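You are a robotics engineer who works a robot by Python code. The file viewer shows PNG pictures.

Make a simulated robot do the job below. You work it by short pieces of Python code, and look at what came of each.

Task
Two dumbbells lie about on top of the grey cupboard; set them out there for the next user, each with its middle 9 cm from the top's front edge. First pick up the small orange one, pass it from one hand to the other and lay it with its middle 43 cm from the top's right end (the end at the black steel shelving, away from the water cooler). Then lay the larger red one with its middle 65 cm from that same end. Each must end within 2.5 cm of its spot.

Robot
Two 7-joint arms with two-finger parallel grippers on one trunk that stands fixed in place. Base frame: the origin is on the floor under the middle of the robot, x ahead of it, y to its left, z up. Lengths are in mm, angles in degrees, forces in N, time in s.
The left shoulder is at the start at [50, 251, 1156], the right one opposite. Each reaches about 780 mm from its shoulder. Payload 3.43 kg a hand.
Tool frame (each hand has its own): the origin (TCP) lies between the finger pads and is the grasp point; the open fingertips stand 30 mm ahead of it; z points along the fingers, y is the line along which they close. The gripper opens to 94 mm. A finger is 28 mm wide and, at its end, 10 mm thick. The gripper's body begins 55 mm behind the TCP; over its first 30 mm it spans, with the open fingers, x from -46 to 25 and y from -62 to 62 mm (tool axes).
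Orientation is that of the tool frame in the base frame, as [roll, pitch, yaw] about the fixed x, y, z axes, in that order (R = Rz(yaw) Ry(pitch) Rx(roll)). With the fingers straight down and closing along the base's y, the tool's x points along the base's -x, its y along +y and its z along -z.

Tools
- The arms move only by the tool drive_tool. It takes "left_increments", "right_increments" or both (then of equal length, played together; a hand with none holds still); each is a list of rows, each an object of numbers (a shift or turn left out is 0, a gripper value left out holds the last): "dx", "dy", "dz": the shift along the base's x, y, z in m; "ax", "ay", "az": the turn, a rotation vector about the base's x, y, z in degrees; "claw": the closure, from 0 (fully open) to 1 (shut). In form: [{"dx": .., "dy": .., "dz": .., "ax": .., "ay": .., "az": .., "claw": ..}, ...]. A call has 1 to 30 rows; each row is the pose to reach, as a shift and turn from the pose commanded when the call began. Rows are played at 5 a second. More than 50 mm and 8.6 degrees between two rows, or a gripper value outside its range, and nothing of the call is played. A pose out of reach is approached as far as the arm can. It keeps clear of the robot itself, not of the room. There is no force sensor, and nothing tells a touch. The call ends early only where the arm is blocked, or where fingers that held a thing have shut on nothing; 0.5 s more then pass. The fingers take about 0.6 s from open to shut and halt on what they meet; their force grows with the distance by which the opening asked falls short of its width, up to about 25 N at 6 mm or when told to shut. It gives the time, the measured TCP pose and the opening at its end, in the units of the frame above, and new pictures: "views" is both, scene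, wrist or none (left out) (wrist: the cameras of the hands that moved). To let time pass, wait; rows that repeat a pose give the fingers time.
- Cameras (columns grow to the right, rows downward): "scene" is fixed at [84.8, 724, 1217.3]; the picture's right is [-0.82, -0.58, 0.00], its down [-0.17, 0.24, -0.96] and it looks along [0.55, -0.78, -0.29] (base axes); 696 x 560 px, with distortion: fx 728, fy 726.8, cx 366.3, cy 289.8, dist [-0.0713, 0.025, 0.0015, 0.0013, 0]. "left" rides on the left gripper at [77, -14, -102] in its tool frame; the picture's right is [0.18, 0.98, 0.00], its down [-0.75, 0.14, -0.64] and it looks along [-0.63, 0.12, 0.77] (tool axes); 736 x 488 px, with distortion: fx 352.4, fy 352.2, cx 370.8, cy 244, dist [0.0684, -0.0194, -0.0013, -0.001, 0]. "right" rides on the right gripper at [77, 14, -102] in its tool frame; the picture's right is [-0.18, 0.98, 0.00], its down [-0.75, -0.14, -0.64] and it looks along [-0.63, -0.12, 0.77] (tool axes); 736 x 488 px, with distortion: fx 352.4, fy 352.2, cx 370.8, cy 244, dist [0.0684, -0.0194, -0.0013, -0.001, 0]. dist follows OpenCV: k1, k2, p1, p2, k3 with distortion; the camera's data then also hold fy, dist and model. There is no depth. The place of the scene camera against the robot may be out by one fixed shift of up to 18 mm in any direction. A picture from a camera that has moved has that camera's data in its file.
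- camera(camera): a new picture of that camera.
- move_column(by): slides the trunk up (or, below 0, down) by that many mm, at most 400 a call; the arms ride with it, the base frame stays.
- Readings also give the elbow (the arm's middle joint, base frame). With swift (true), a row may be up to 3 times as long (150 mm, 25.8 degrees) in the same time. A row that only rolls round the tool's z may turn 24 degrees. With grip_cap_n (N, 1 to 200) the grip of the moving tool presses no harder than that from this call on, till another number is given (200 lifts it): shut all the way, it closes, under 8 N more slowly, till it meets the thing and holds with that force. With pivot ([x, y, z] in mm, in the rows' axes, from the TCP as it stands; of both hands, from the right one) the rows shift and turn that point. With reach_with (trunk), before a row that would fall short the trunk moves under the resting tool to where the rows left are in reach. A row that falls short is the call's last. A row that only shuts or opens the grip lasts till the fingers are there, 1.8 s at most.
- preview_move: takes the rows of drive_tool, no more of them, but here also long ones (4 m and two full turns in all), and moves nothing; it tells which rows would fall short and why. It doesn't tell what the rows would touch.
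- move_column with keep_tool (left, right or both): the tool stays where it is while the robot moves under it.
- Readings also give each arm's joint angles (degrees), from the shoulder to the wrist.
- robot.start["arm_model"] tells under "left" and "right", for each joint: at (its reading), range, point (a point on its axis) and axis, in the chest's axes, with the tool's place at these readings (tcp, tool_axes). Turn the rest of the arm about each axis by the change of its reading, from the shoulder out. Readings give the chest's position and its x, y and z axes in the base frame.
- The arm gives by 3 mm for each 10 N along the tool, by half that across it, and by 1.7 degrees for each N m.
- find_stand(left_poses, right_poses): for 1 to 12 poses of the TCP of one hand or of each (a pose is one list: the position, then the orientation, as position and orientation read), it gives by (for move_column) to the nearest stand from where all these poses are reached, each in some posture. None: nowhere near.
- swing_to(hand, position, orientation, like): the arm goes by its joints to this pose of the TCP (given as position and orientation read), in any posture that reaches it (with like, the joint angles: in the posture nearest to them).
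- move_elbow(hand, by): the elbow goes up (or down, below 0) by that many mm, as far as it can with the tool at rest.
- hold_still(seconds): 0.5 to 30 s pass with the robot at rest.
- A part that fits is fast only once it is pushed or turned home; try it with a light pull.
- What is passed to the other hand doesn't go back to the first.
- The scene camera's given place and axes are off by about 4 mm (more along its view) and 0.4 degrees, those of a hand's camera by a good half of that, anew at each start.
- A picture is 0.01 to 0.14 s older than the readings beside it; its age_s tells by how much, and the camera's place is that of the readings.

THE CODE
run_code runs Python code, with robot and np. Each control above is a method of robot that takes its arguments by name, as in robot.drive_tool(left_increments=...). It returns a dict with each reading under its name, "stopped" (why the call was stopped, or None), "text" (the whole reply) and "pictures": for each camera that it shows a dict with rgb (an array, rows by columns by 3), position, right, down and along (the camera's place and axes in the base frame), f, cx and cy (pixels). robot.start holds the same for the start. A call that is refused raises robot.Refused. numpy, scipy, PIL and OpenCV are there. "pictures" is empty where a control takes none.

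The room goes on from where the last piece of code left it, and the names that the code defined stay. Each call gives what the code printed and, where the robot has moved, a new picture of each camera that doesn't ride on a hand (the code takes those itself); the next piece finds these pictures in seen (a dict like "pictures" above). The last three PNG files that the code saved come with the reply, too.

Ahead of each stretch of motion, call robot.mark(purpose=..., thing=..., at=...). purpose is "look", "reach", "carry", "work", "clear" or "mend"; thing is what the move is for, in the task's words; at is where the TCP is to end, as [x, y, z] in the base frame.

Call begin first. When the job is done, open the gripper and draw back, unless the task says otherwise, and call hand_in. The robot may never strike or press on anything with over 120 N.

Request:
begin()

```text
The code runs in /workdir/runs/start0.
time_s: 0.0
left_position: [379.3, 298.0, 1124.4]
left_orientation: [180.0, 0.1, -179.9]
left_grip_width: 94.3
left_joint angles: [-22.9, 131.9, 35.4, 110.2, 127.6, -82.1, 38.8]
left_elbow: [145.8, 464.5, 1342.5]
right_position: [340.2, -14.7, 1172.0]
right_orientation: [179.9, 0.1, -179.9]
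right_grip_width: 93.9
right_joint angles: [117.7, 12.1, -81.2, 94.3, -61.4, 101.3, -92.8]
right_elbow: [310.2, -292.9, 1293.4]
trunk travel left (down, up): [-372.0, 60.0]
chest position: [0.3, -0.0, 1156.1]
chest axes: [[1.0, 0.0004, 0.0], [-0.0004, 1.0, 0.0], [0.0, 0.0, 1.0]]
at 0 s; pictures: scene
```

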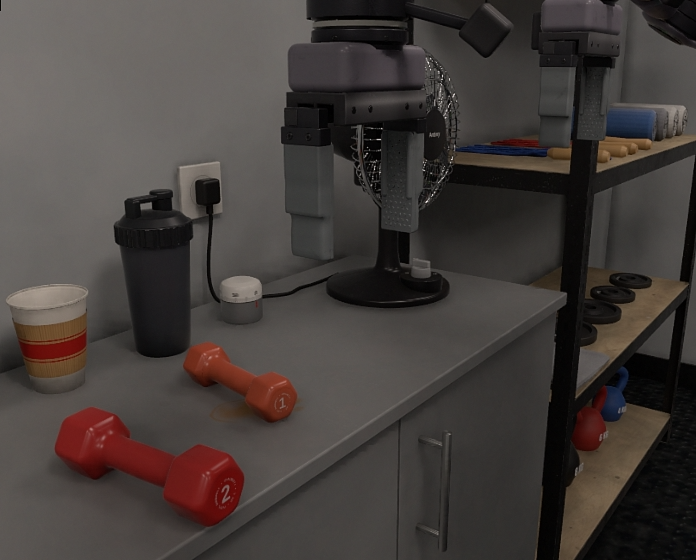

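```python
import numpy as np, cv2, json
from PIL import Image
print(robot.start.keys())
print(robot.start['text'])
print(json.dumps(robot.start['arm_model'],default=str))
P={}
for c in ['scene','left','right']:
    r=robot.camera(camera=c)
    p=r['pictures'][c]; P[c]=p
    print(c,{k:v for k,v in p.items() if k!='rgb'})
    Image.fromarray(p['rgb']).resize((p['rgb'].shape[1]*2,p['rgb'].shape[0]*2),Image.LANCZOS).save(c+'0.png')
```

```text
dict_keys(['stopped', 'text', 'time_s', 'left_position', 'left_orientation', 'left_grip_width', 'left_joint angles', 'left_elbow', 'right_position', 'right_orientation', 'right_grip_width', 'right_joint angles', 'right_elbow', 'trunk travel left (down, up)', 'chest position', 'chest axes', 'pictures', 'arm_model'])
time_s: 0.0
left_position: [379.3, 298.0, 1124.4]
left_orientation: [180.0, 0.1, -179.9]
left_grip_width: 94.3
left_joint angles: [-22.9, 131.9, 35.4, 110.2, 127.6, -82.1, 38.8]
left_elbow: [145.8, 464.5, 1342.5]
right_position: [340.2, -14.7, 1172.0]
right_orientation: [179.9, 0.1, -179.9]
right_grip_width: 93.9
right_joint angles: [117.7, 12.1, -81.2, 94.3, -61.4, 101.3, -92.8]
right_elbow: [310.2, -292.9, 1293.4]
trunk travel left (down, up): [-372.0, 60.0]
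chest position: [0.3, -0.0, 1156.1]
chest axes: [[1.0, 0.0004, 0.0], [-0.0004, 1.0, 0.0], [0.0, 0.0, 1.0]]
{"left": {"at": [-22.93, 131.9, 35.43, 110.2, 127.62, -82.08, 38.83], "range": [[-66.0, 170.0], [-23.0, 147.0], [-147.0, 147.0], [2.0, 144.0], [-164.0, 164.0], [-115.0, 115.0], [-172.0, 172.0]], "point": [[50.0, 186.7, 0.0], [50.0, 251.1, 0.0], [73.2, 317.6, 54.9], [145.8, 464.9, 184.6], [228.2, 419.0, 184.1], [379.4, 297.5, 157.2], [379.4, 297.5, 102.2]], "axis": [[0.0, -1.0, 0.0], [0.921, 0.0, -0.3896], [-0.2602, -0.7443, -0.615], [0.2976, 0.5441, -0.7845], [-0.7722, 0.6204, 0.1374], [-0.6263, -0.7796, -0.0001], [-0.0003, 0.0001, 1.0]], "slides": [false, false, false, false, false, false, false], "tcp": [379.5, 297.5, -32.8], "tool_axes": [[-1.0, -0.0008, -0.0003], [-0.0008, 1.0, -0.0001], [0.0003, -0.0001, -1.0]]}, "right": {"at": [117.68, 12.08, -81.24, 94.3, -61.37, 101.25, -92.76], "range": [[-66.0, 170.0], [-23.0, 147.0], [-147.0, 147.0], [2.0, 144.0], [-164.0, 164.0], [-115.0, 115.0], [-172.0, 172.0]], "point": [[50.0, -186.7, 0.0], [50.0, -251.1, 0.0], [127.3, -269.8, 40.6], [309.9, -294.1, 139.8], [331.7, -206.5, 167.3], [340.9, -14.7, 205.7], [341.0, -14.7, 150.7]], "axis": [[0.0, -1.0, 0.0], [0.4646, 0.0, -0.8855], [0.8659, -0.2092, 0.4543], [-0.4874, -0.149, 0.8604], [0.0471, 0.9794, 0.1963], [-0.9988, 0.0481, -0.0006], [0.0007, 0.0012, -1.0]], "slides": [false, false, false, false, false, false, false], "tcp": [341.1, -14.5, 15.7], "tool_axes": [[-1.0, 0.0, -0.0007], [0.0, 1.0, 0.0012], [0.0007, 0.0012, -1.0]]}}
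scene {'position': array([  84.8,  724. , 1217.3]), 'right': array([-0.8161, -0.5779,  0.    ]), 'down': array([-0.1676,  0.2366, -0.957 ]), 'along': array([ 0.5531, -0.7811, -0.2899]), 'f': 728.0, 'cx': 366.3, 'cy': 289.8, 'fy': 726.8, 'dist': array([-0.0713,  0.025 ,  0.0015,  0.0013,  0.    ]), 'model': 'radial', 'age_s': 0.023}
left {'position': array([ 301.9,  282.7, 1224.8]), 'right': array([-1.850e-01,  9.828e-01,  4.000e-04]), 'down': array([0.7536, 0.1416, 0.6419]), 'along': array([ 0.6307,  0.1191, -0.7668]), 'f': 352.4, 'cx': 370.8, 'cy': 244.0, 'fy': 352.2, 'dist': array([ 0.0684, -0.0194, -0.0013, -0.001 ,  0.    ]), 'model': 'radial', 'age_s': 0.047}
right {'position': array([ 2.6420e+02, -7.0000e-01,  1.2739e+03]), 'right': array([1.84e-01, 9.83e-01, 2.00e-04]), 'down': array([ 0.7535, -0.1411,  0.642 ]), 'along': array([ 0.6312, -0.118 , -0.7666]), 'f': 352.4, 'cx': 370.8, 'cy': 244.0, 'fy': 352.2, 'dist': array([ 0.0684, -0.0194, -0.0013, -0.001 ,  0.    ]), 'model': 'radial', 'age_s': 0.033}
at 0 s; pictures: scene0.png, left0.png, right0.png
```

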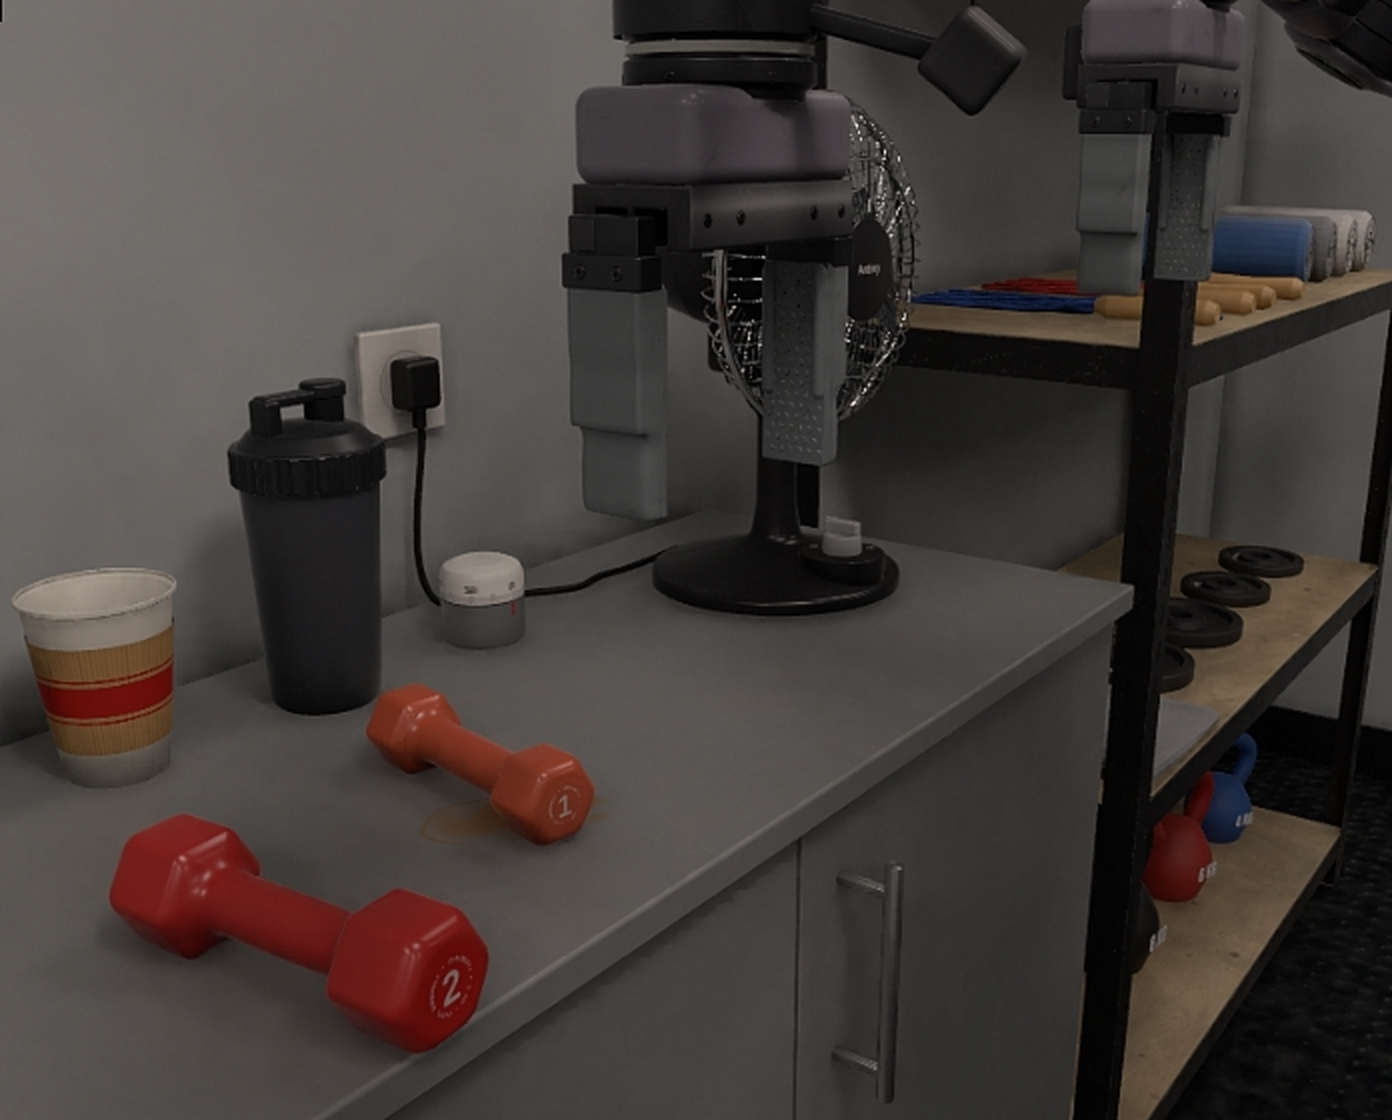

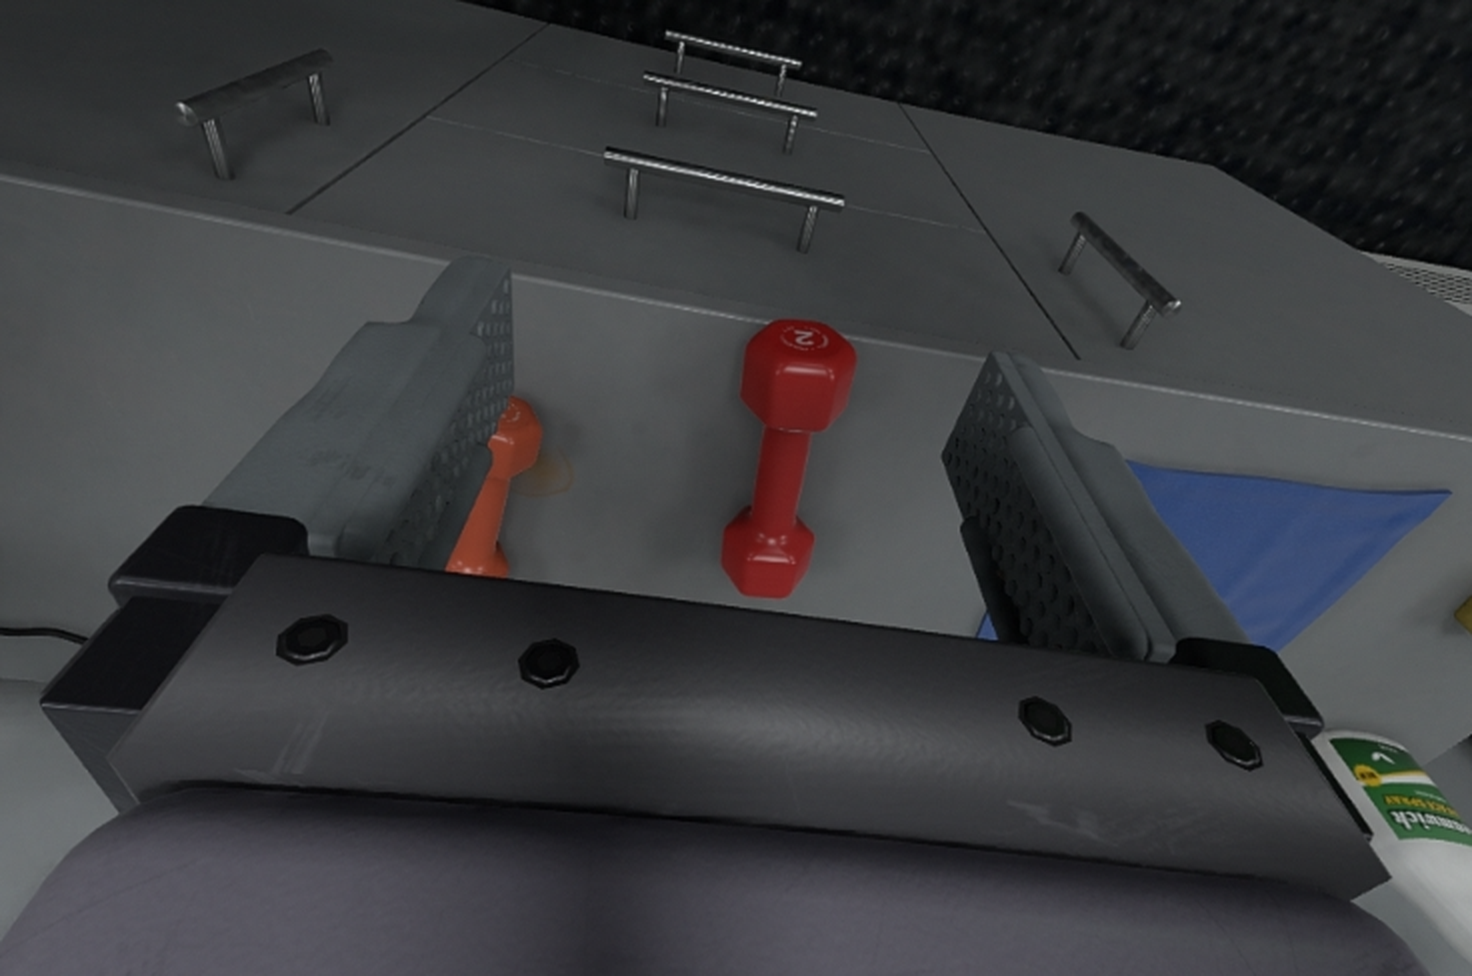

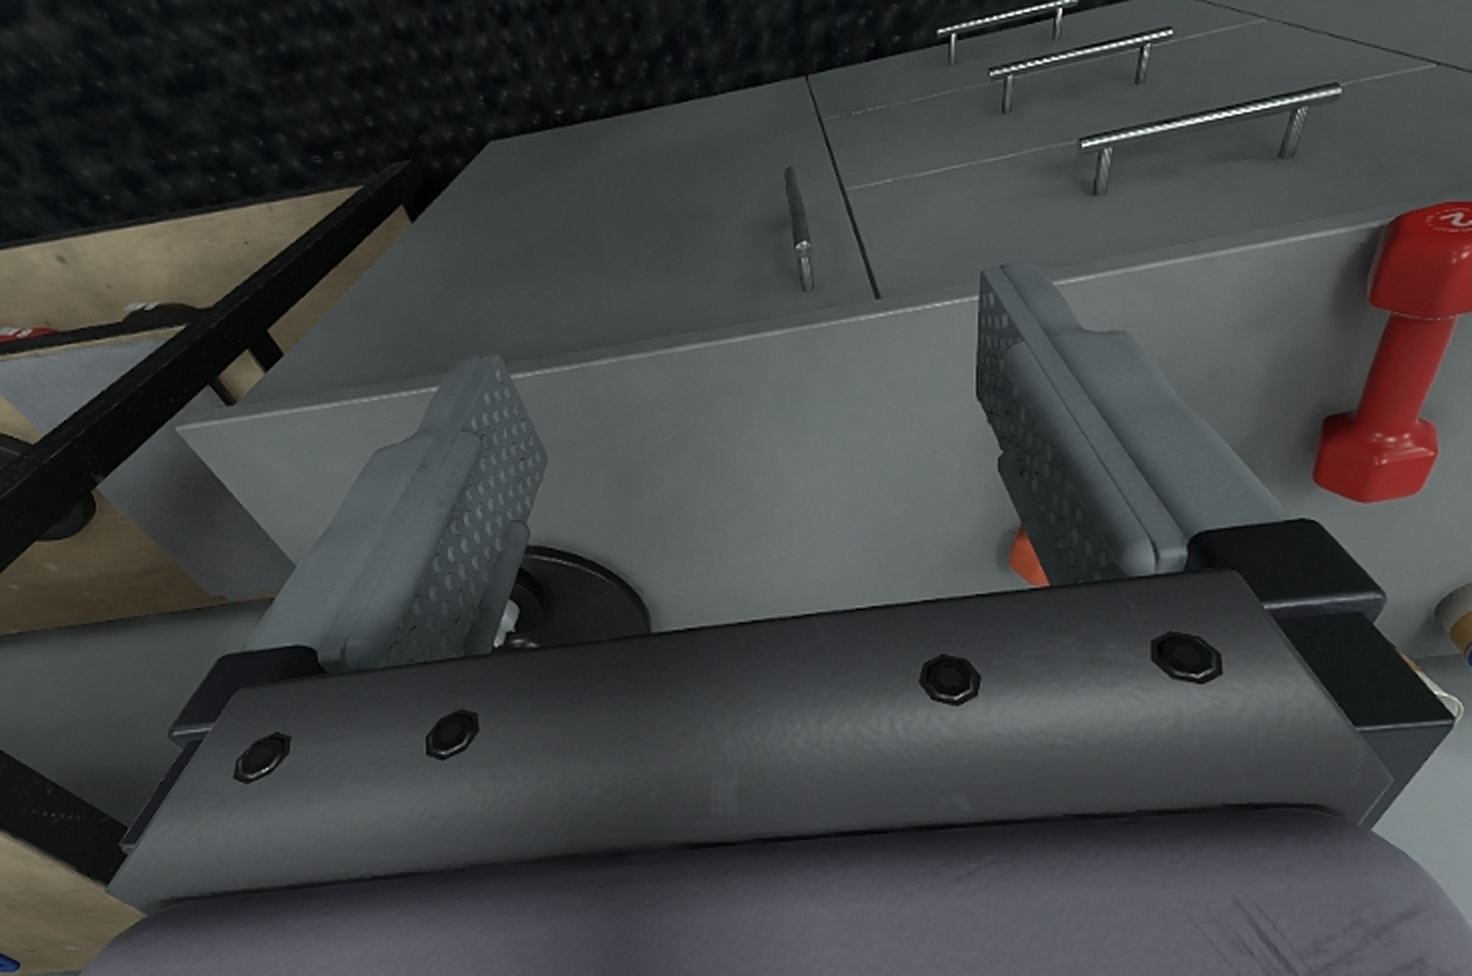

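```python
from scipy.spatial.transform import Rotation as Rot
from scipy.optimize import least_squares
def K(p): return np.array([[p['f'],0,p['cx']],[0,p['fy'],p['cy']],[0,0,1.]])
def RC(p):
    M=np.array([p['right'],p['down'],p['along']]).T
    u,s,vt=np.linalg.svd(M); return u@vt
def ray(p,uv):
    n=cv2.undistortPointsIter(np.array([[uv]],float),K(p),np.array(p['dist']),None,None,(3,100,1e-9))[0,0]
    d=RC(p)@np.array([n[0],n[1],1]); return np.array(p['position'],float),d/np.linalg.norm(d)
def proj(p,X):
    X=np.atleast_2d(np.array(X,float)); c=(X-p['position'])@RC(p)
    return cv2.projectPoints(c,np.zeros(3),np.zeros(3),K(p),np.array(p['dist']))[0][:,0]
def tri(obs):
    A=np.zeros((3,3));b=np.zeros(3);rs=[ray(p,uv) for p,uv in obs]
    for o,d in rs:
        M=np.eye(3)-np.outer(d,d);A+=M;b+=M@o
    X=np.linalg.solve(A,b)
    return X.round(1),[round(float(np.linalg.norm(np.cross(X-o,d))),1) for o,d in rs]
def onz(p,uv,z):
    o,d=ray(p,uv); return (o+d*(z-o[2])/d[2]).round(1)
def h(u,v): return ((u+.5)/2-.5,(v+.5)/2-.5)
def crop(p,box,s,name,gain=1.3):
    im=Image.fromarray(np.clip(p['rgb']*gain,0,255).astype(np.uint8)).crop(box); im=im.resize((im.width*s,im.height*s),Image.BICUBIC); im.save(name)
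S,L,R=P['scene'],P['left'],P['right']
print('corner',tri([(S,h(1133,587)),(R,h(176,428))]))
print('2',tri([(S,h(452,988)),(L,h(803,338)),(R,h(1458,218))]))
print('2 LR',tri([(L,h(803,338)),(R,h(1458,218))]))
print('handle',tri([(S,h(894,863)),(L,h(185,110)),(R,h(802,246))]))
print('handle LR',tri([(L,h(185,110)),(R,h(802,246))]))
print('1',tri([(S,h(565,806)),(L,h(508,412))]))
crop(S,(30,320,330,550),5,'a.png')
crop(L,(200,130,460,320),5,'b.png')
crop(R,(40,150,280,300),6,'c.png')
```

```text
corner (array([ 489.9, -451. ,  848.6]), [4.0, 4.0])
2 (array([482.6, 354.7, 873.1]), [7.9, 5.3, 3.8])
2 LR (array([475.8, 349.2, 878.6]), [0.3, 0.3])
handle (array([459.9,   7.6, 789.6]), [9.6, 5.4, 4.3])
handle LR (array([455.5,   5.8, 788.4]), [0.6, 0.6])
1 (array([566.7, 191.5, 871.1]), [5.7, 5.7])
at 0 s; pictures: a.png, b.png, c.png
```

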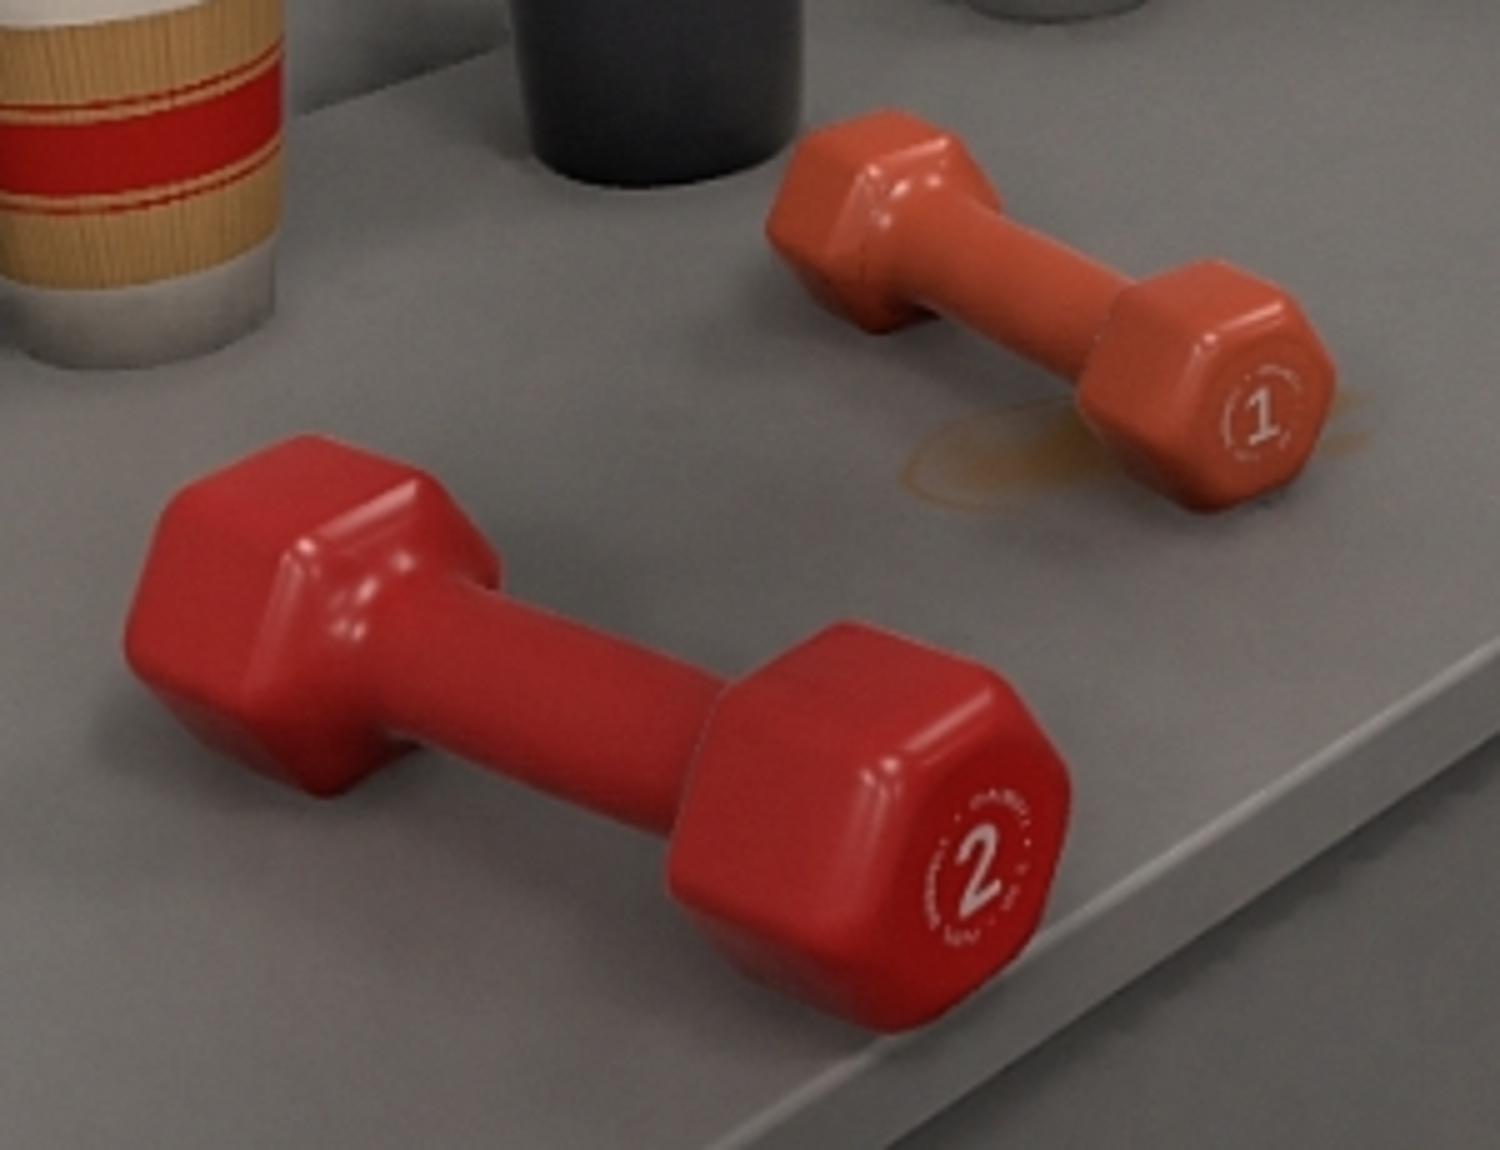

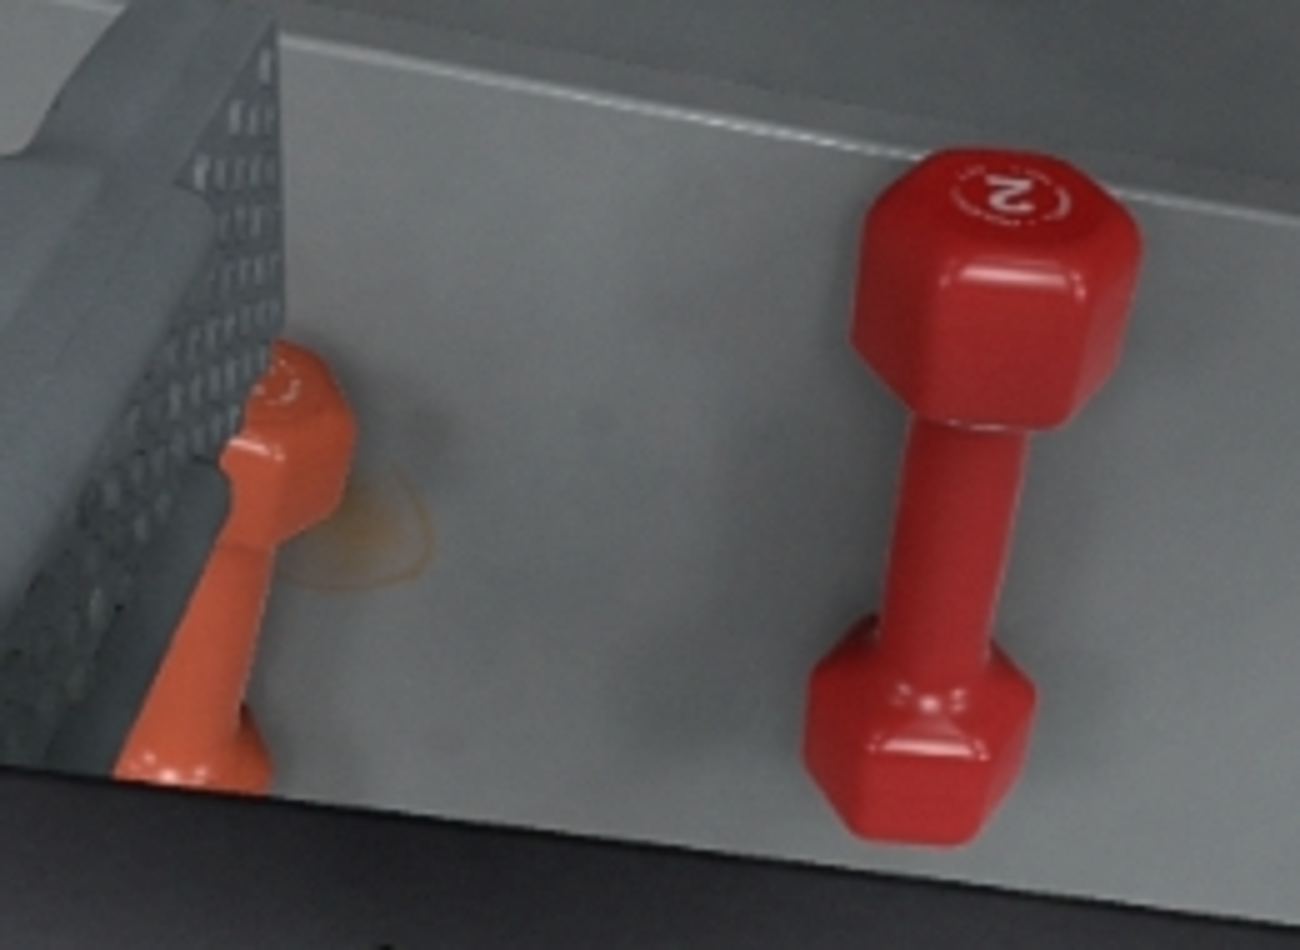

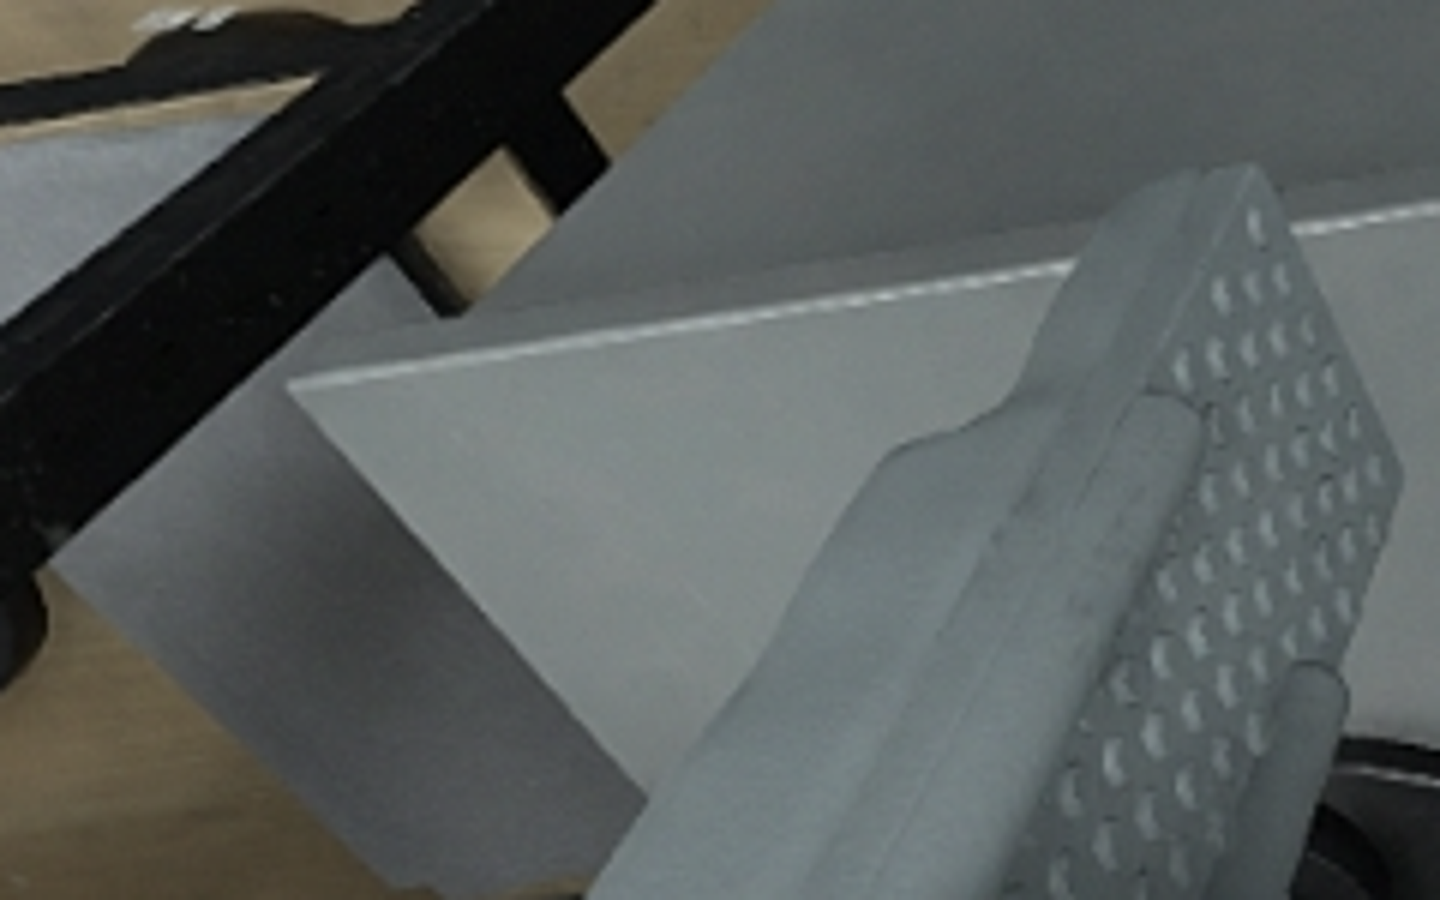

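```python
from scipy.ndimage import map_coordinates, gaussian_filter
def ridge(p,pts,w=5):
    g=gaussian_filter(p['rgb'].astype(float).mean(2),0.7); out=[]
    for u,v in pts:
        vs=np.arange(v-w,v+w,0.1); val=map_coordinates(g,[vs,np.full_like(vs,u)],order=3); out.append((u,vs[val.argmax()]))
    return out
def seg(a,b,n): return [tuple(np.array(a)+(np.array(b)-np.array(a))*t) for t in np.linspace(0,1,n)]
eL=ridge(L,seg(h(20,180),h(430,258),6)+seg(h(530,277),h(740,318),4)+seg(h(870,339),h(975,357),3)+seg(h(1070,375),h(1440,434),5),3)
eR=ridge(R,seg(h(200,425),h(420,391),5)+seg(h(530,373),h(960,299),7)+seg(h(1080,279),h(1370,229),5),3)
eS=ridge(S,seg(h(360,1094),h(1110,601),10),2.5)
pts={'corner':{'S':h(1133,587),'R':(40+287/6-.4,150+384/6-.4)},
'two':{'S':(225.2,493.2),'L':(401.6,168.6),'R':h(1458,218)},
'ht':{'S':h(894,863),'L':h(185,110),'R':h(802,246)},
'hb':{'S':h(884,1099),'L':h(326,58),'R':h(790,170)},
'd1a':{'L':h(606,154),'R':h(1080,145)},'d1b':{'L':h(843,203),'R':h(1340,92)},
'd2a':{'L':h(644,76),'R':h(989,73)},'d2b':{'L':h(817,113),'R':h(1172,33)},
'd3a':{'L':h(666,35),'R':h(938,32)},
'g1':{'L':h(428,117),'R':h(846,188)},'g2':{'L':h(986,232),'R':h(1440,65)},
'one':{'S':(30+1262/5-.4,320+413/5-.4),'L':(200+272/5-.4,130+380/5-.4)}}
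C0={'S':S,'L':L,'R':R}
def adj(p,d):
    q=dict(p); M=Rot.from_rotvec(np.radians(d[3:6])).as_matrix()@RC(p)
    q['position']=p['position']+d[:3]; q['right'],q['down'],q['along']=M.T; return q
names=list(pts)
X0=np.concatenate([np.zeros(18),[0.]]+[tri([(C0[c],uv) for c,uv in pts[n].items()])[0] for n in names])
endR=[(40+u/6-.4,150+v/6-.4) for u,v in [(400,515),(520,652),(640,790)]]
endS=[h(1060,572),h(900,543)]
def res(x,show=False):
    C={c:adj(C0[c],x[6*i:6*i+6]) for i,c in enumerate('SLR')}
    r=list(x[0:3]/10)+list(x[3:6]/.3)+list(x[6:9]/1.8)+list(x[9:12]/.2)+list(x[12:15]/1.8)+list(x[15:18]/.2)
    yaw=np.radians(x[18]); Xs=x[19:].reshape(-1,3)
    for n,X in zip(names,Xs):
        for c,uv in pts[n].items():
            e=proj(C[c],X)[0]-uv; r+=list(e/.7)
            if show: print(n,c,e.round(1),X.round(1))
    c0=Xs[0]; dy=np.array([-np.sin(yaw),np.cos(yaw),0]); dx=np.array([np.cos(yaw),np.sin(yaw),0])
    for c,es,dd,sg in (('S',eS,dy,1.5),('L',eL,dy,.7),('R',eR,dy,.7),('R',endR,dx,.7),('S',endS,dx,1.5)):
        ee=[]
        for uv in es:
            o,d=ray(C[c],uv); n=np.cross(c0-o,dd); n/=np.linalg.norm(n); ee.append(n@d*C[c]['f'])
        r+=list(np.array(ee)/sg)
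        if show: print(c,np.round(ee,1))
    return np.array(r)
sol=least_squares(res,X0,loss='soft_l1',x_scale='jac'); res(sol.x,True); print(sol.x[:19].round(2))
print(np.sqrt(np.diag(np.linalg.inv(sol.jac.T@sol.jac)))[18:25])
C={c:adj(C0[c],sol.x[6*i:6*i+6]) for i,c in enumerate('SLR')}
```

```text
corner S [-0.8 -0.4] [ 486.7 -456.4  844.7]
corner R [-0.2  0.4] [ 486.7 -456.4  844.7]
two S [ 0.2 -0. ] [478.4 351.2 874.8]
two L [ 0.5 -0.2] [478.4 351.2 874.8]
two R [-0.1  0.4] [478.4 351.2 874.8]
ht S [1.1 0.5] [456.1   5.6 789.1]
ht L [-0.2  0.5] [456.1   5.6 789.1]
ht R [0.5 0.2] [456.1   5.6 789.1]
hb S [ 0.1 -0. ] [458.1   5.2 616.2]
hb L [ 0.2 -0.5] [458.1   5.2 616.2]
hb R [0.1 0.9] [458.1   5.2 616.2]
d1a L [ 0. -0.] [457.5 217.1 699.7]
d1a R [0. 0.] [457.5 217.1 699.7]
d1b L [-0.1  0.5] [457.7 385.7 703. ]
d1b R [-0.  -0.5] [457.7 385.7 703. ]
d2a L [ 0.1 -0.2] [457.1 216.9 442.9]
d2a R [0.  0.2] [457.1 216.9 442.9]
d2b L [-0.2  0.6] [457.6 387.4 443.6]
d2b R [-0.1 -0.7] [457.6 387.4 443.6]
d3a L [ 0.2 -0.6] [458.8 218.2 187.4]
d3a R [0.1 0.7] [458.8 218.2 187.4]
g1 L [ 0.1 -0.2] [496.9  55.8 568.8]
g1 R [0.  0.3] [496.9  55.8 568.8]
g2 L [-0.1  0.3] [497.6 546.8 573.1]
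g2 R [-0.  -0.3] [497.6 546.8 573.1]
one S [-0.5 -0.2] [558.6 190.7 873.6]
one L [-0.1 -0.6] [558.6 190.7 873.6]
S [ 0.1 -3.   0.1  0.2  0.3  0.2  0.2  0.   0.3  0.2]
L [-0.  -0.1  0.  -0.1 -0.1 -0.2 -0.1 -0.1 -0.2  0.  -0.  -0.  -0.   0.
  0.1  0.1  0.2  0.2]
R [ 0.   0.1  0.2  0.3  0.1  0.4  0.2  0.2  0.1  0.2 -0.1  0.2  0.   0.
  0.  -0.1 -0.4]
R [-0.   0.   0.1]
S [0.6 0.5]
[-1.145e+01 -9.540e+00  1.040e+00  2.300e-01  2.100e-01  2.100e-01
  7.800e-01  4.500e-01  8.300e-01 -4.000e-02  3.000e-02  3.000e-02
 -4.900e-01 -2.100e-01 -8.700e-01 -1.000e-02 -7.000e-02 -1.300e-01
 -1.200e-01]
[0.16723494 3.68249374 8.71731781 5.75466267 3.12728255 2.99772354
 5.06859746]
at 0 s; pictures: none, as the robot has not moved
```

```python
def mask(p,kind):
    hsv=cv2.cvtColor(p['rgb'],cv2.COLOR_RGB2HSV).astype(int); r,g,b=[p['rgb'][...,i].astype(int) for i in range(3)]
    m=((r-g)>0.33*r+3)&(r>35)&((hsv[...,0]<11)|(hsv[...,0]>168))
    m=cv2.morphologyEx(m.astype(np.uint8),cv2.MORPH_CLOSE,np.ones((3,3),np.uint8))
    return m
def contour(p,seed):
    m=mask(p,0); n,lab=cv2.connectedComponents(m); k=lab[int(seed[1]),int(seed[0])]; assert k>0
    cs,_=cv2.findContours((lab==k).astype(np.uint8),cv2.RETR_EXTERNAL,cv2.CHAIN_APPROX_NONE)
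    return max(cs,key=len)[:,0].astype(float)
def parts(c,Rm,dim):
    Lh,hl,af,rh,ch1,ch2=dim  # half length, head length, across flats, handle radius, outer chamfer, inner chamfer
    a=np.radians(np.array([[k*60-5,k*60+5] for k in range(6)]).ravel()); Rc=af/2/np.cos(np.radians(25))
    t=np.linspace(0,2*np.pi,24,endpoint=False)
    ring=lambda x,r,an:np.c_[np.full(len(an),x),r*np.cos(an),r*np.sin(an)]
    out=[]
    for s in (-1,1):
        out.append(np.vstack([ring(s*Lh,af*.38,t),ring(s*(Lh-ch1),Rc,a),ring(s*(Lh-hl+ch2),Rc,a),ring(s*(Lh-hl),rh*1.15,t)]))
    out.append(np.vstack([ring(-(Lh-hl/2),rh,t),ring(Lh-hl/2,rh,t)]))
    return [o@Rm.T+c for o in out]
def sd(p,ps,cont):
    D=[]
    for q in ps:
        hu=cv2.convexHull(proj(p,q).astype(np.float32),returnPoints=False)[:,0]; V=proj(p,q)[hu]
        A=V;B=np.roll(V,-1,0);E=B-A
        W=cont[:,None]-A[None]; t=np.clip((W*E).sum(2)/np.maximum((E*E).sum(1),1e-9),0,1)
        d=np.linalg.norm(W-t[...,None]*E,axis=2).min(1); cr=E[:,0]*W[...,1]-E[:,1]*W[...,0]
        ins=(cr>=0).all(1)|(cr<=0).all(1); D.append(np.where(ins,-d,d))
    return np.min(D,0)+.5
def draw(p,ps,box,s,name,cont=None):
    im=np.array(Image.fromarray(np.clip(p['rgb']*1.3,0,255).astype(np.uint8)).crop(box).resize(((box[2]-box[0])*s,(box[3]-box[1])*s),Image.BICUBIC))
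    for q in ps:
        hu=cv2.convexHull(((proj(p,q)-box[:2]+.5)*s).astype(np.int32)); cv2.polylines(im,[hu],True,(0,255,0),1)
    if cont is not None:
        for u in cont: cv2.circle(im,tuple(((u-box[:2]+.5)*s).astype(int)),1,(0,200,255),-1)
    Image.fromarray(im).save(name)
Rz=lambda a:Rot.from_euler('z',a,degrees=True).as_matrix()
Ry=lambda a:Rot.from_euler('y',a,degrees=True).as_matrix()
Rx=lambda a:Rot.from_euler('x',a,degrees=True).as_matrix()
cS=contour(S,(140,460));cL=contour(L,(392,240));cR=contour(R,(700,190));cR=cR[cR[:,0]<733]
obs=[(C['S'],cS),(C['L'],cL),(C['R'],cR)]
f=lambda x:np.concatenate([sd(p,parts(x[:3],Rz(x[3]),x[4:]),c) for p,c in obs])
sr=least_squares(f,[575,365,877,8,100,55,62,15,6,8],loss='soft_l1',diff_step=1e-4); print('red',sr.x.round(1),np.abs(sr.fun).mean())
oS=contour(S,(235,377));oL=contour(L,(241,260));oR=contour(R,(513,280))
oL=oL[(oL[:,1]<282)&(oL[:,0]>258-(oL[:,1]-200)*.27)]; oR=oR[(oR[:,0]<508+(oR[:,1]-263)*.4)&(oR[:,1]<291)]
obs2=[(C['S'],oS),(C['L'],oL),(C['R'],oR)]
f2=lambda x:np.concatenate([sd(p,parts(x[:3],Rz(x[3]),x[4:]),c) for p,c in obs2])
so=least_squares(f2,[640,175,870,-8,85,42,48,14,5,6],loss='soft_l1',diff_step=1e-4); print('orange',so.x.round(1),np.abs(so.fun).mean())
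pr=parts(sr.x[:3],Rz(sr.x[3]),sr.x[4:]);po=parts(so.x[:3],Rz(so.x[3]),so.x[4:])
draw(C['S'],pr+po,(30,320,330,550),5,'a.png',np.vstack([cS,oS]));draw(C['L'],pr+po,(200,130,460,320),5,'b.png',np.vstack([cL,oL]));draw(C['R'],pr+po,(480,80,736,320),5,'c.png',np.vstack([cR,oR]))
for n,uv in dict(shaker_front=h(325,714),cup_front=h(118,786),timer=h(483,648),fan_front=h(780,614),fanl=h(653,578),fanr=h(899,578),back=h(200,680)).items(): print(n,onz(C['S'],uv,846))
```

```text
red [573.3 359.2 875.2   5.   96.3  51.3  56.3  14.9   8.2   8.8] 0.6994268477831431
orange [645.2 171.1 870.4  -9.9  85.   -2.8  46.1  13.2   7.1 -35.1] 0.4668216887292158
shaker_front [819.4 140.3 846. ]
cup_front [830.7 288.7 846. ]
timer [826.1 -15.8 846. ]
fan_front [ 689.1 -213.7  846. ]
fanl [ 834.  -231.5  846. ]
fanr [ 659.8 -356.5  846. ]
back [943.1 151.8 846. ]
at 0 s; pictures: a.png, b.png, c.png
```

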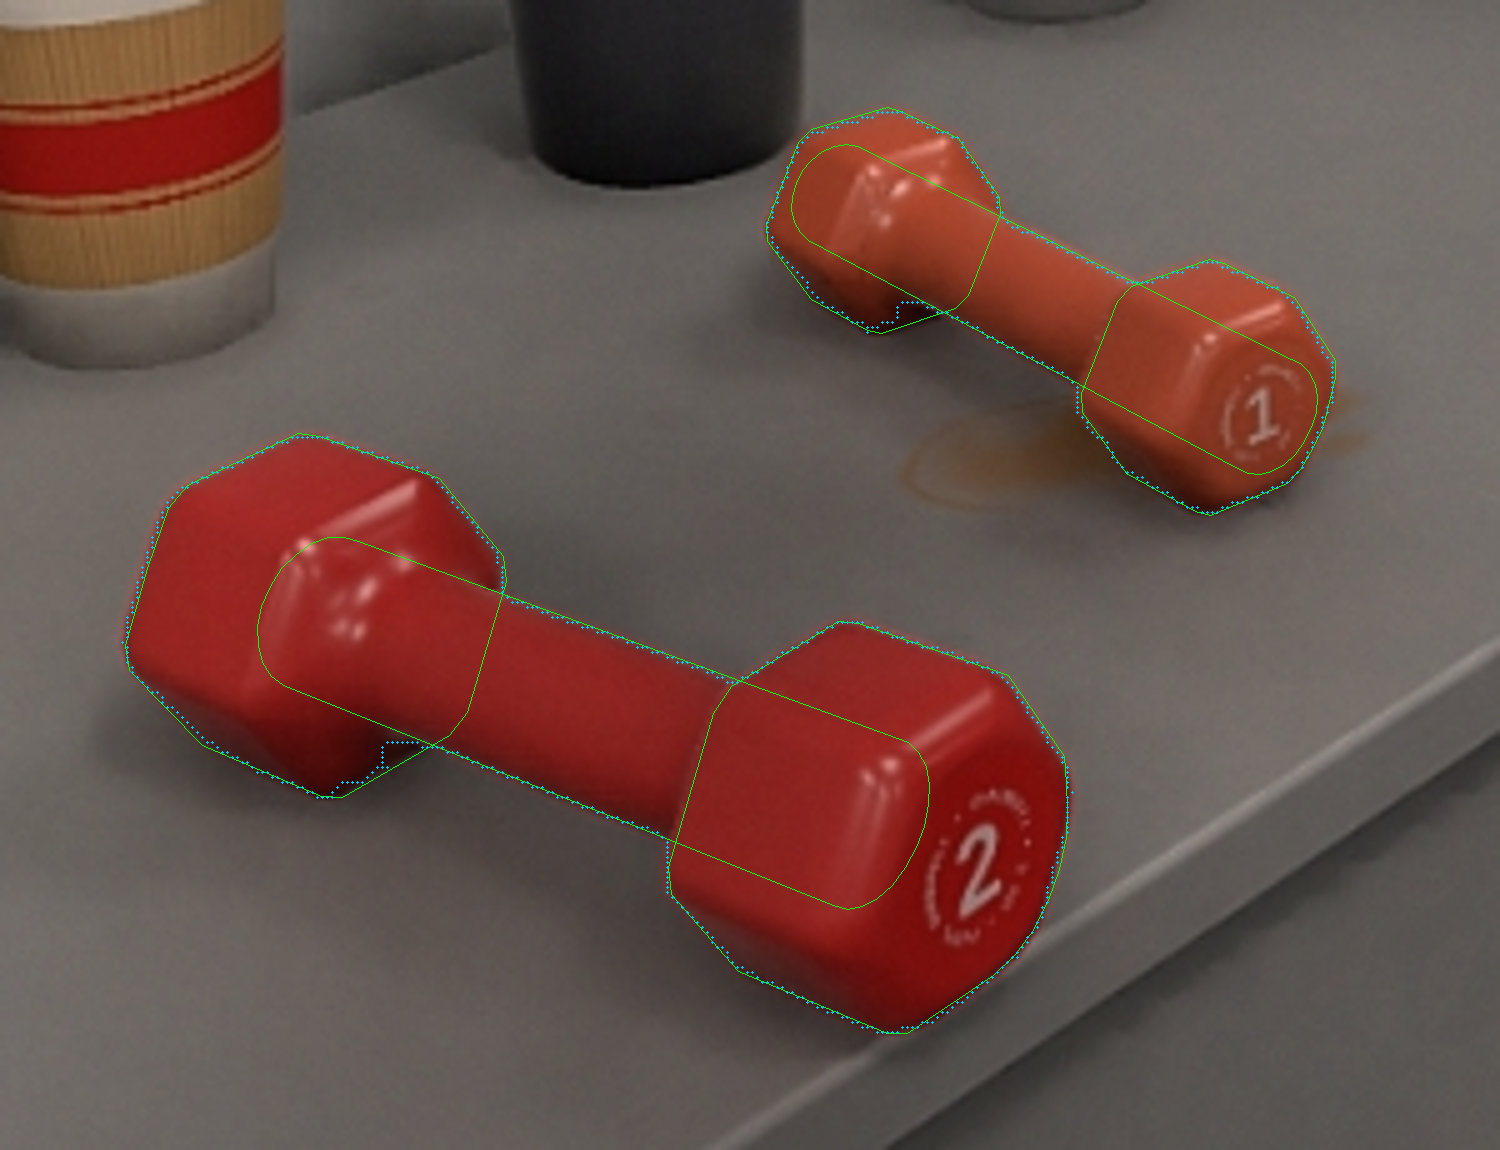

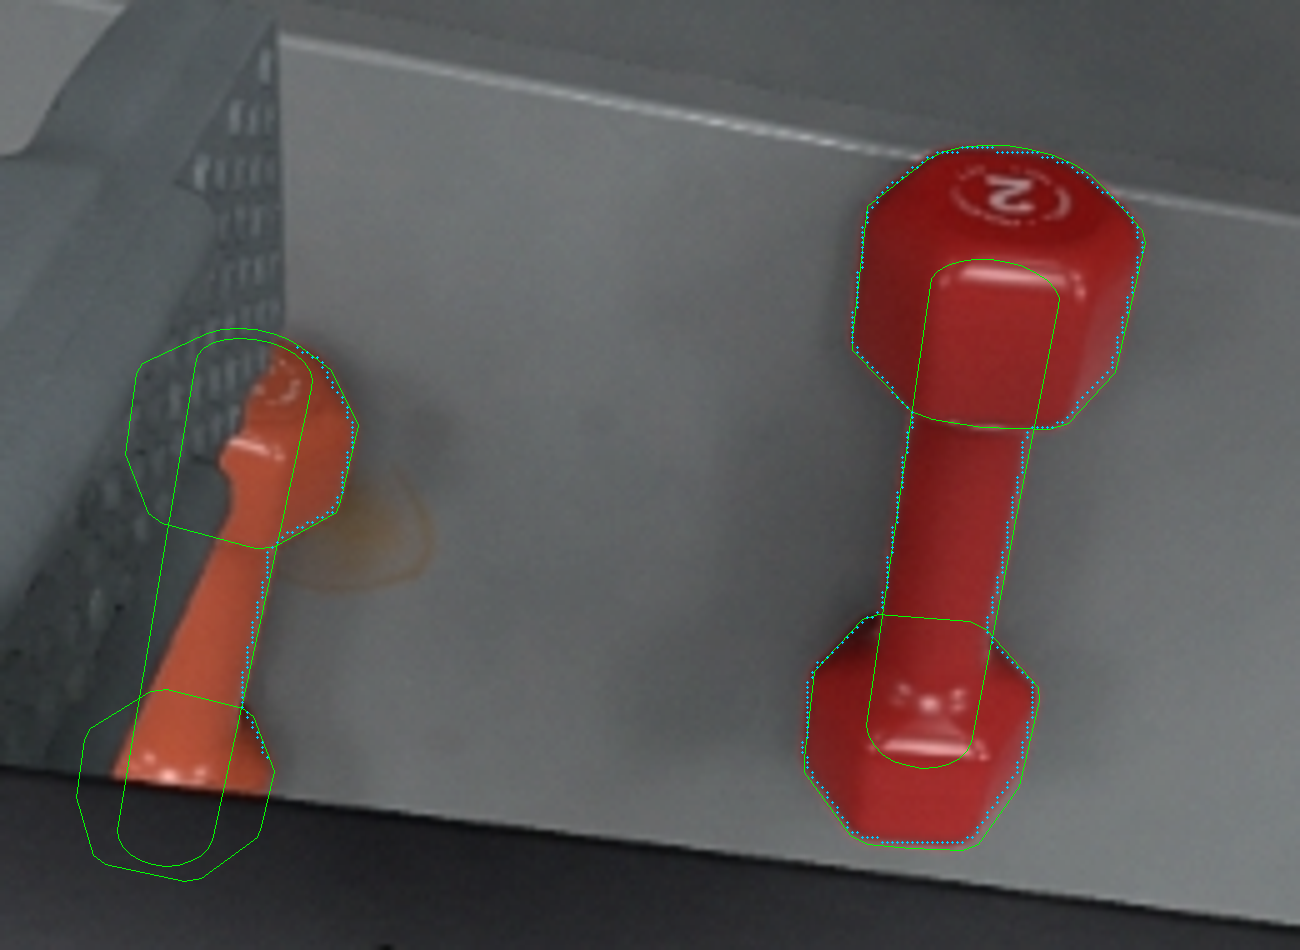

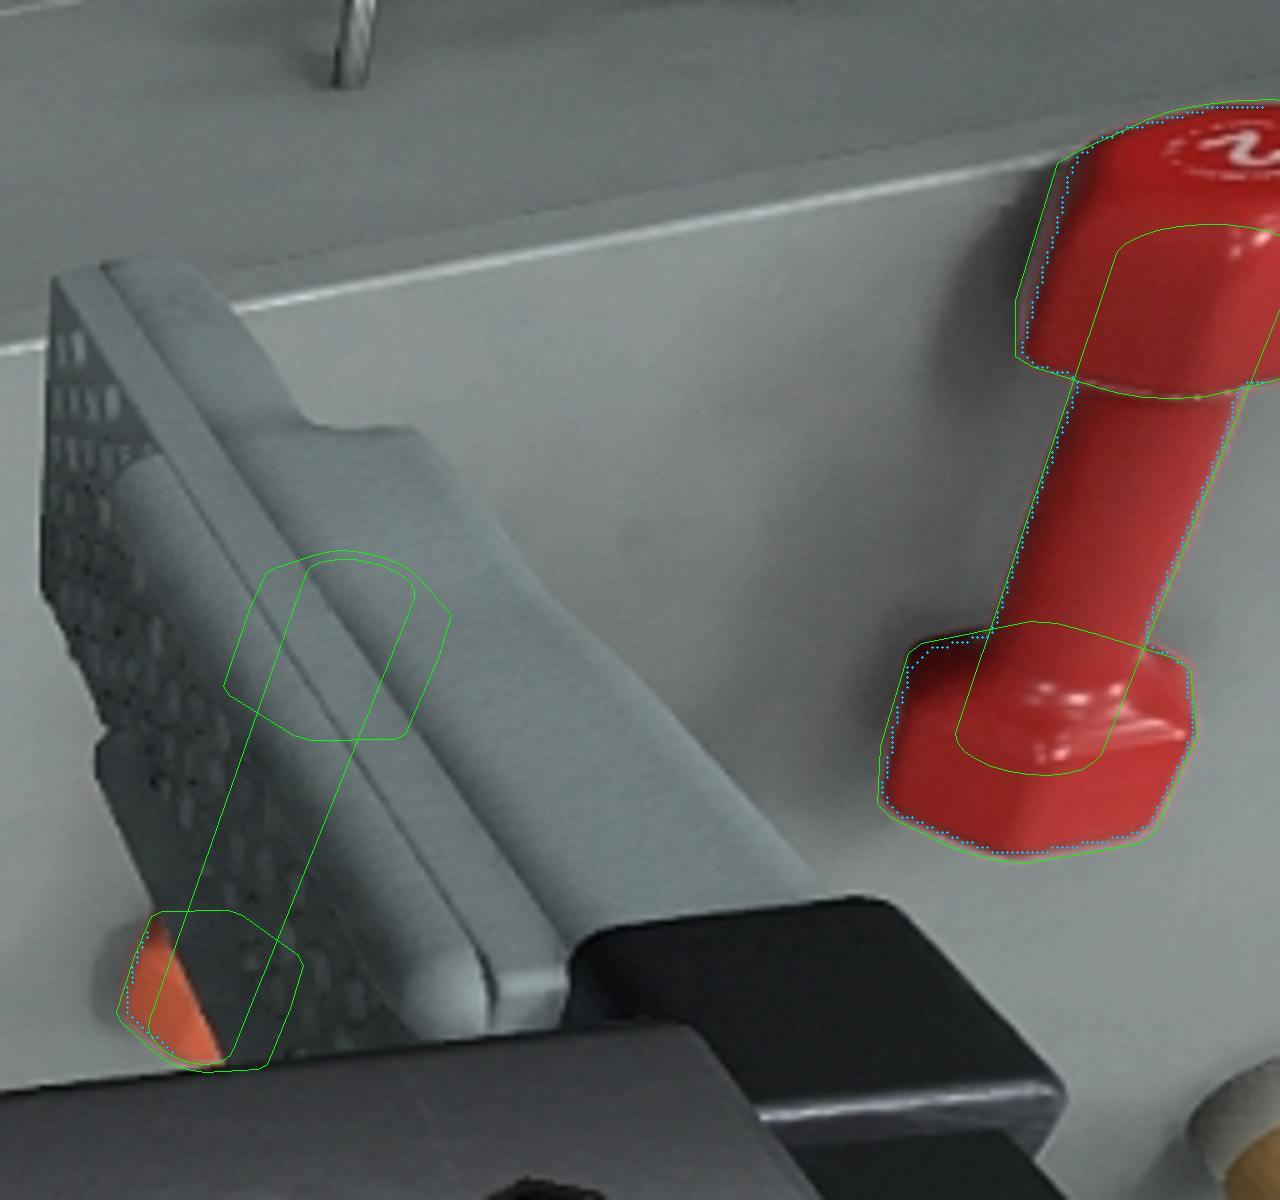

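```python
from scipy.interpolate import PchipInterpolator, CubicSpline
R0=np.diag([-1.,1,-1])
def rpy(o): return Rot.from_euler('xyz',o,degrees=True).as_matrix()
def eul(M): return Rot.from_matrix(M).as_euler('xyz',degrees=True).round(1)
cmd={s:[np.array(robot.start[s+'_position'],float),rpy(robot.start[s+'_orientation']),0.] for s in('left','right')}
def row(s,p,M,c=None):
    d=(np.array(p)-cmd[s][0])/1000; a=np.degrees(Rot.from_matrix(M@cmd[s][1].T).as_rotvec())
    r=dict(zip(['dx','dy','dz','ax','ay','az'],map(float,[*d,*a])))
    if c is not None: r['claw']=float(np.clip(c,0,1))
    return r
def grasp(c,yaw,off,pitch,roll=0,depth=14,back=0):
    M=Rz(yaw)@Rx(roll)@Ry(-pitch)@R0
    return np.array(c,float)+Rz(yaw)[:,0]*off-M[:,2]*(depth+back),M
OC=so.x[:3].copy();OY=so.x[3];RCn=sr.x[:3].copy();RY=sr.x[3]
HC=np.array([565,60,975.])
Ls=[grasp(OC,OY,-19,10,back=65),grasp(OC,OY,-19,10),grasp(OC+[0,0,50],OY,-19,10),grasp(HC,0,-19,10,-60),grasp(HC,0,-19,10,-60,back=70),grasp(RCn,RY,0,8,depth=8,back=70),grasp(RCn,RY,0,8,depth=8),grasp([580,198,875],0,0,8,depth=8)]
Rs=[grasp(HC,0,21,12,60,back=80),grasp(HC,0,21,12,60),grasp([578,-22,920],0,21,12),grasp([578,-22,870],0,21,12)]
for p,M in Ls+Rs: print(p.round(1),M[:,2].round(2))
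print(robot.preview_move(left_increments=[row('left',*g) for g in Ls])['text'])
print(robot.preview_move(right_increments=[row('right',*g) for g in Rs])['text'])
```

```text
[613.  176.8 948.2] [ 0.17 -0.03 -0.98]
[624.1 174.8 884.1] [ 0.17 -0.03 -0.98]
[624.1 174.8 934.1] [ 0.17 -0.03 -0.98]
[543.6  71.9 981.9] [ 0.17 -0.85 -0.49]
[ 531.4  131.6 1016.4] [ 0.17 -0.85 -0.49]
[562.4 358.2 952.4] [ 0.14  0.01 -0.99]
[572.1 359.1 883.1] [ 0.14  0.01 -0.99]
[578.9 198.  882.9] [ 0.14  0.   -0.99]
[ 566.5  -19.6 1021. ] [ 0.21  0.85 -0.49]
[583.1  48.1 981.8] [ 0.21  0.85 -0.49]
[596.1 -22.  933.7] [ 0.21  0.   -0.98]
[596.1 -22.  883.7] [ 0.21  0.   -0.98]
left hand would fall short: row 1, 2, 3, 4, 5, 6, 7, 8 (row 1: joint 1, 2 at its end (1 is at the shoulder); short by 110.0 mm and 5.0 degrees; another posture of the arm reaches the last pose; with reach_with the robot looks for a place from which the rows are in reach)
every row is in reach
at 0 s; pictures: scene
```

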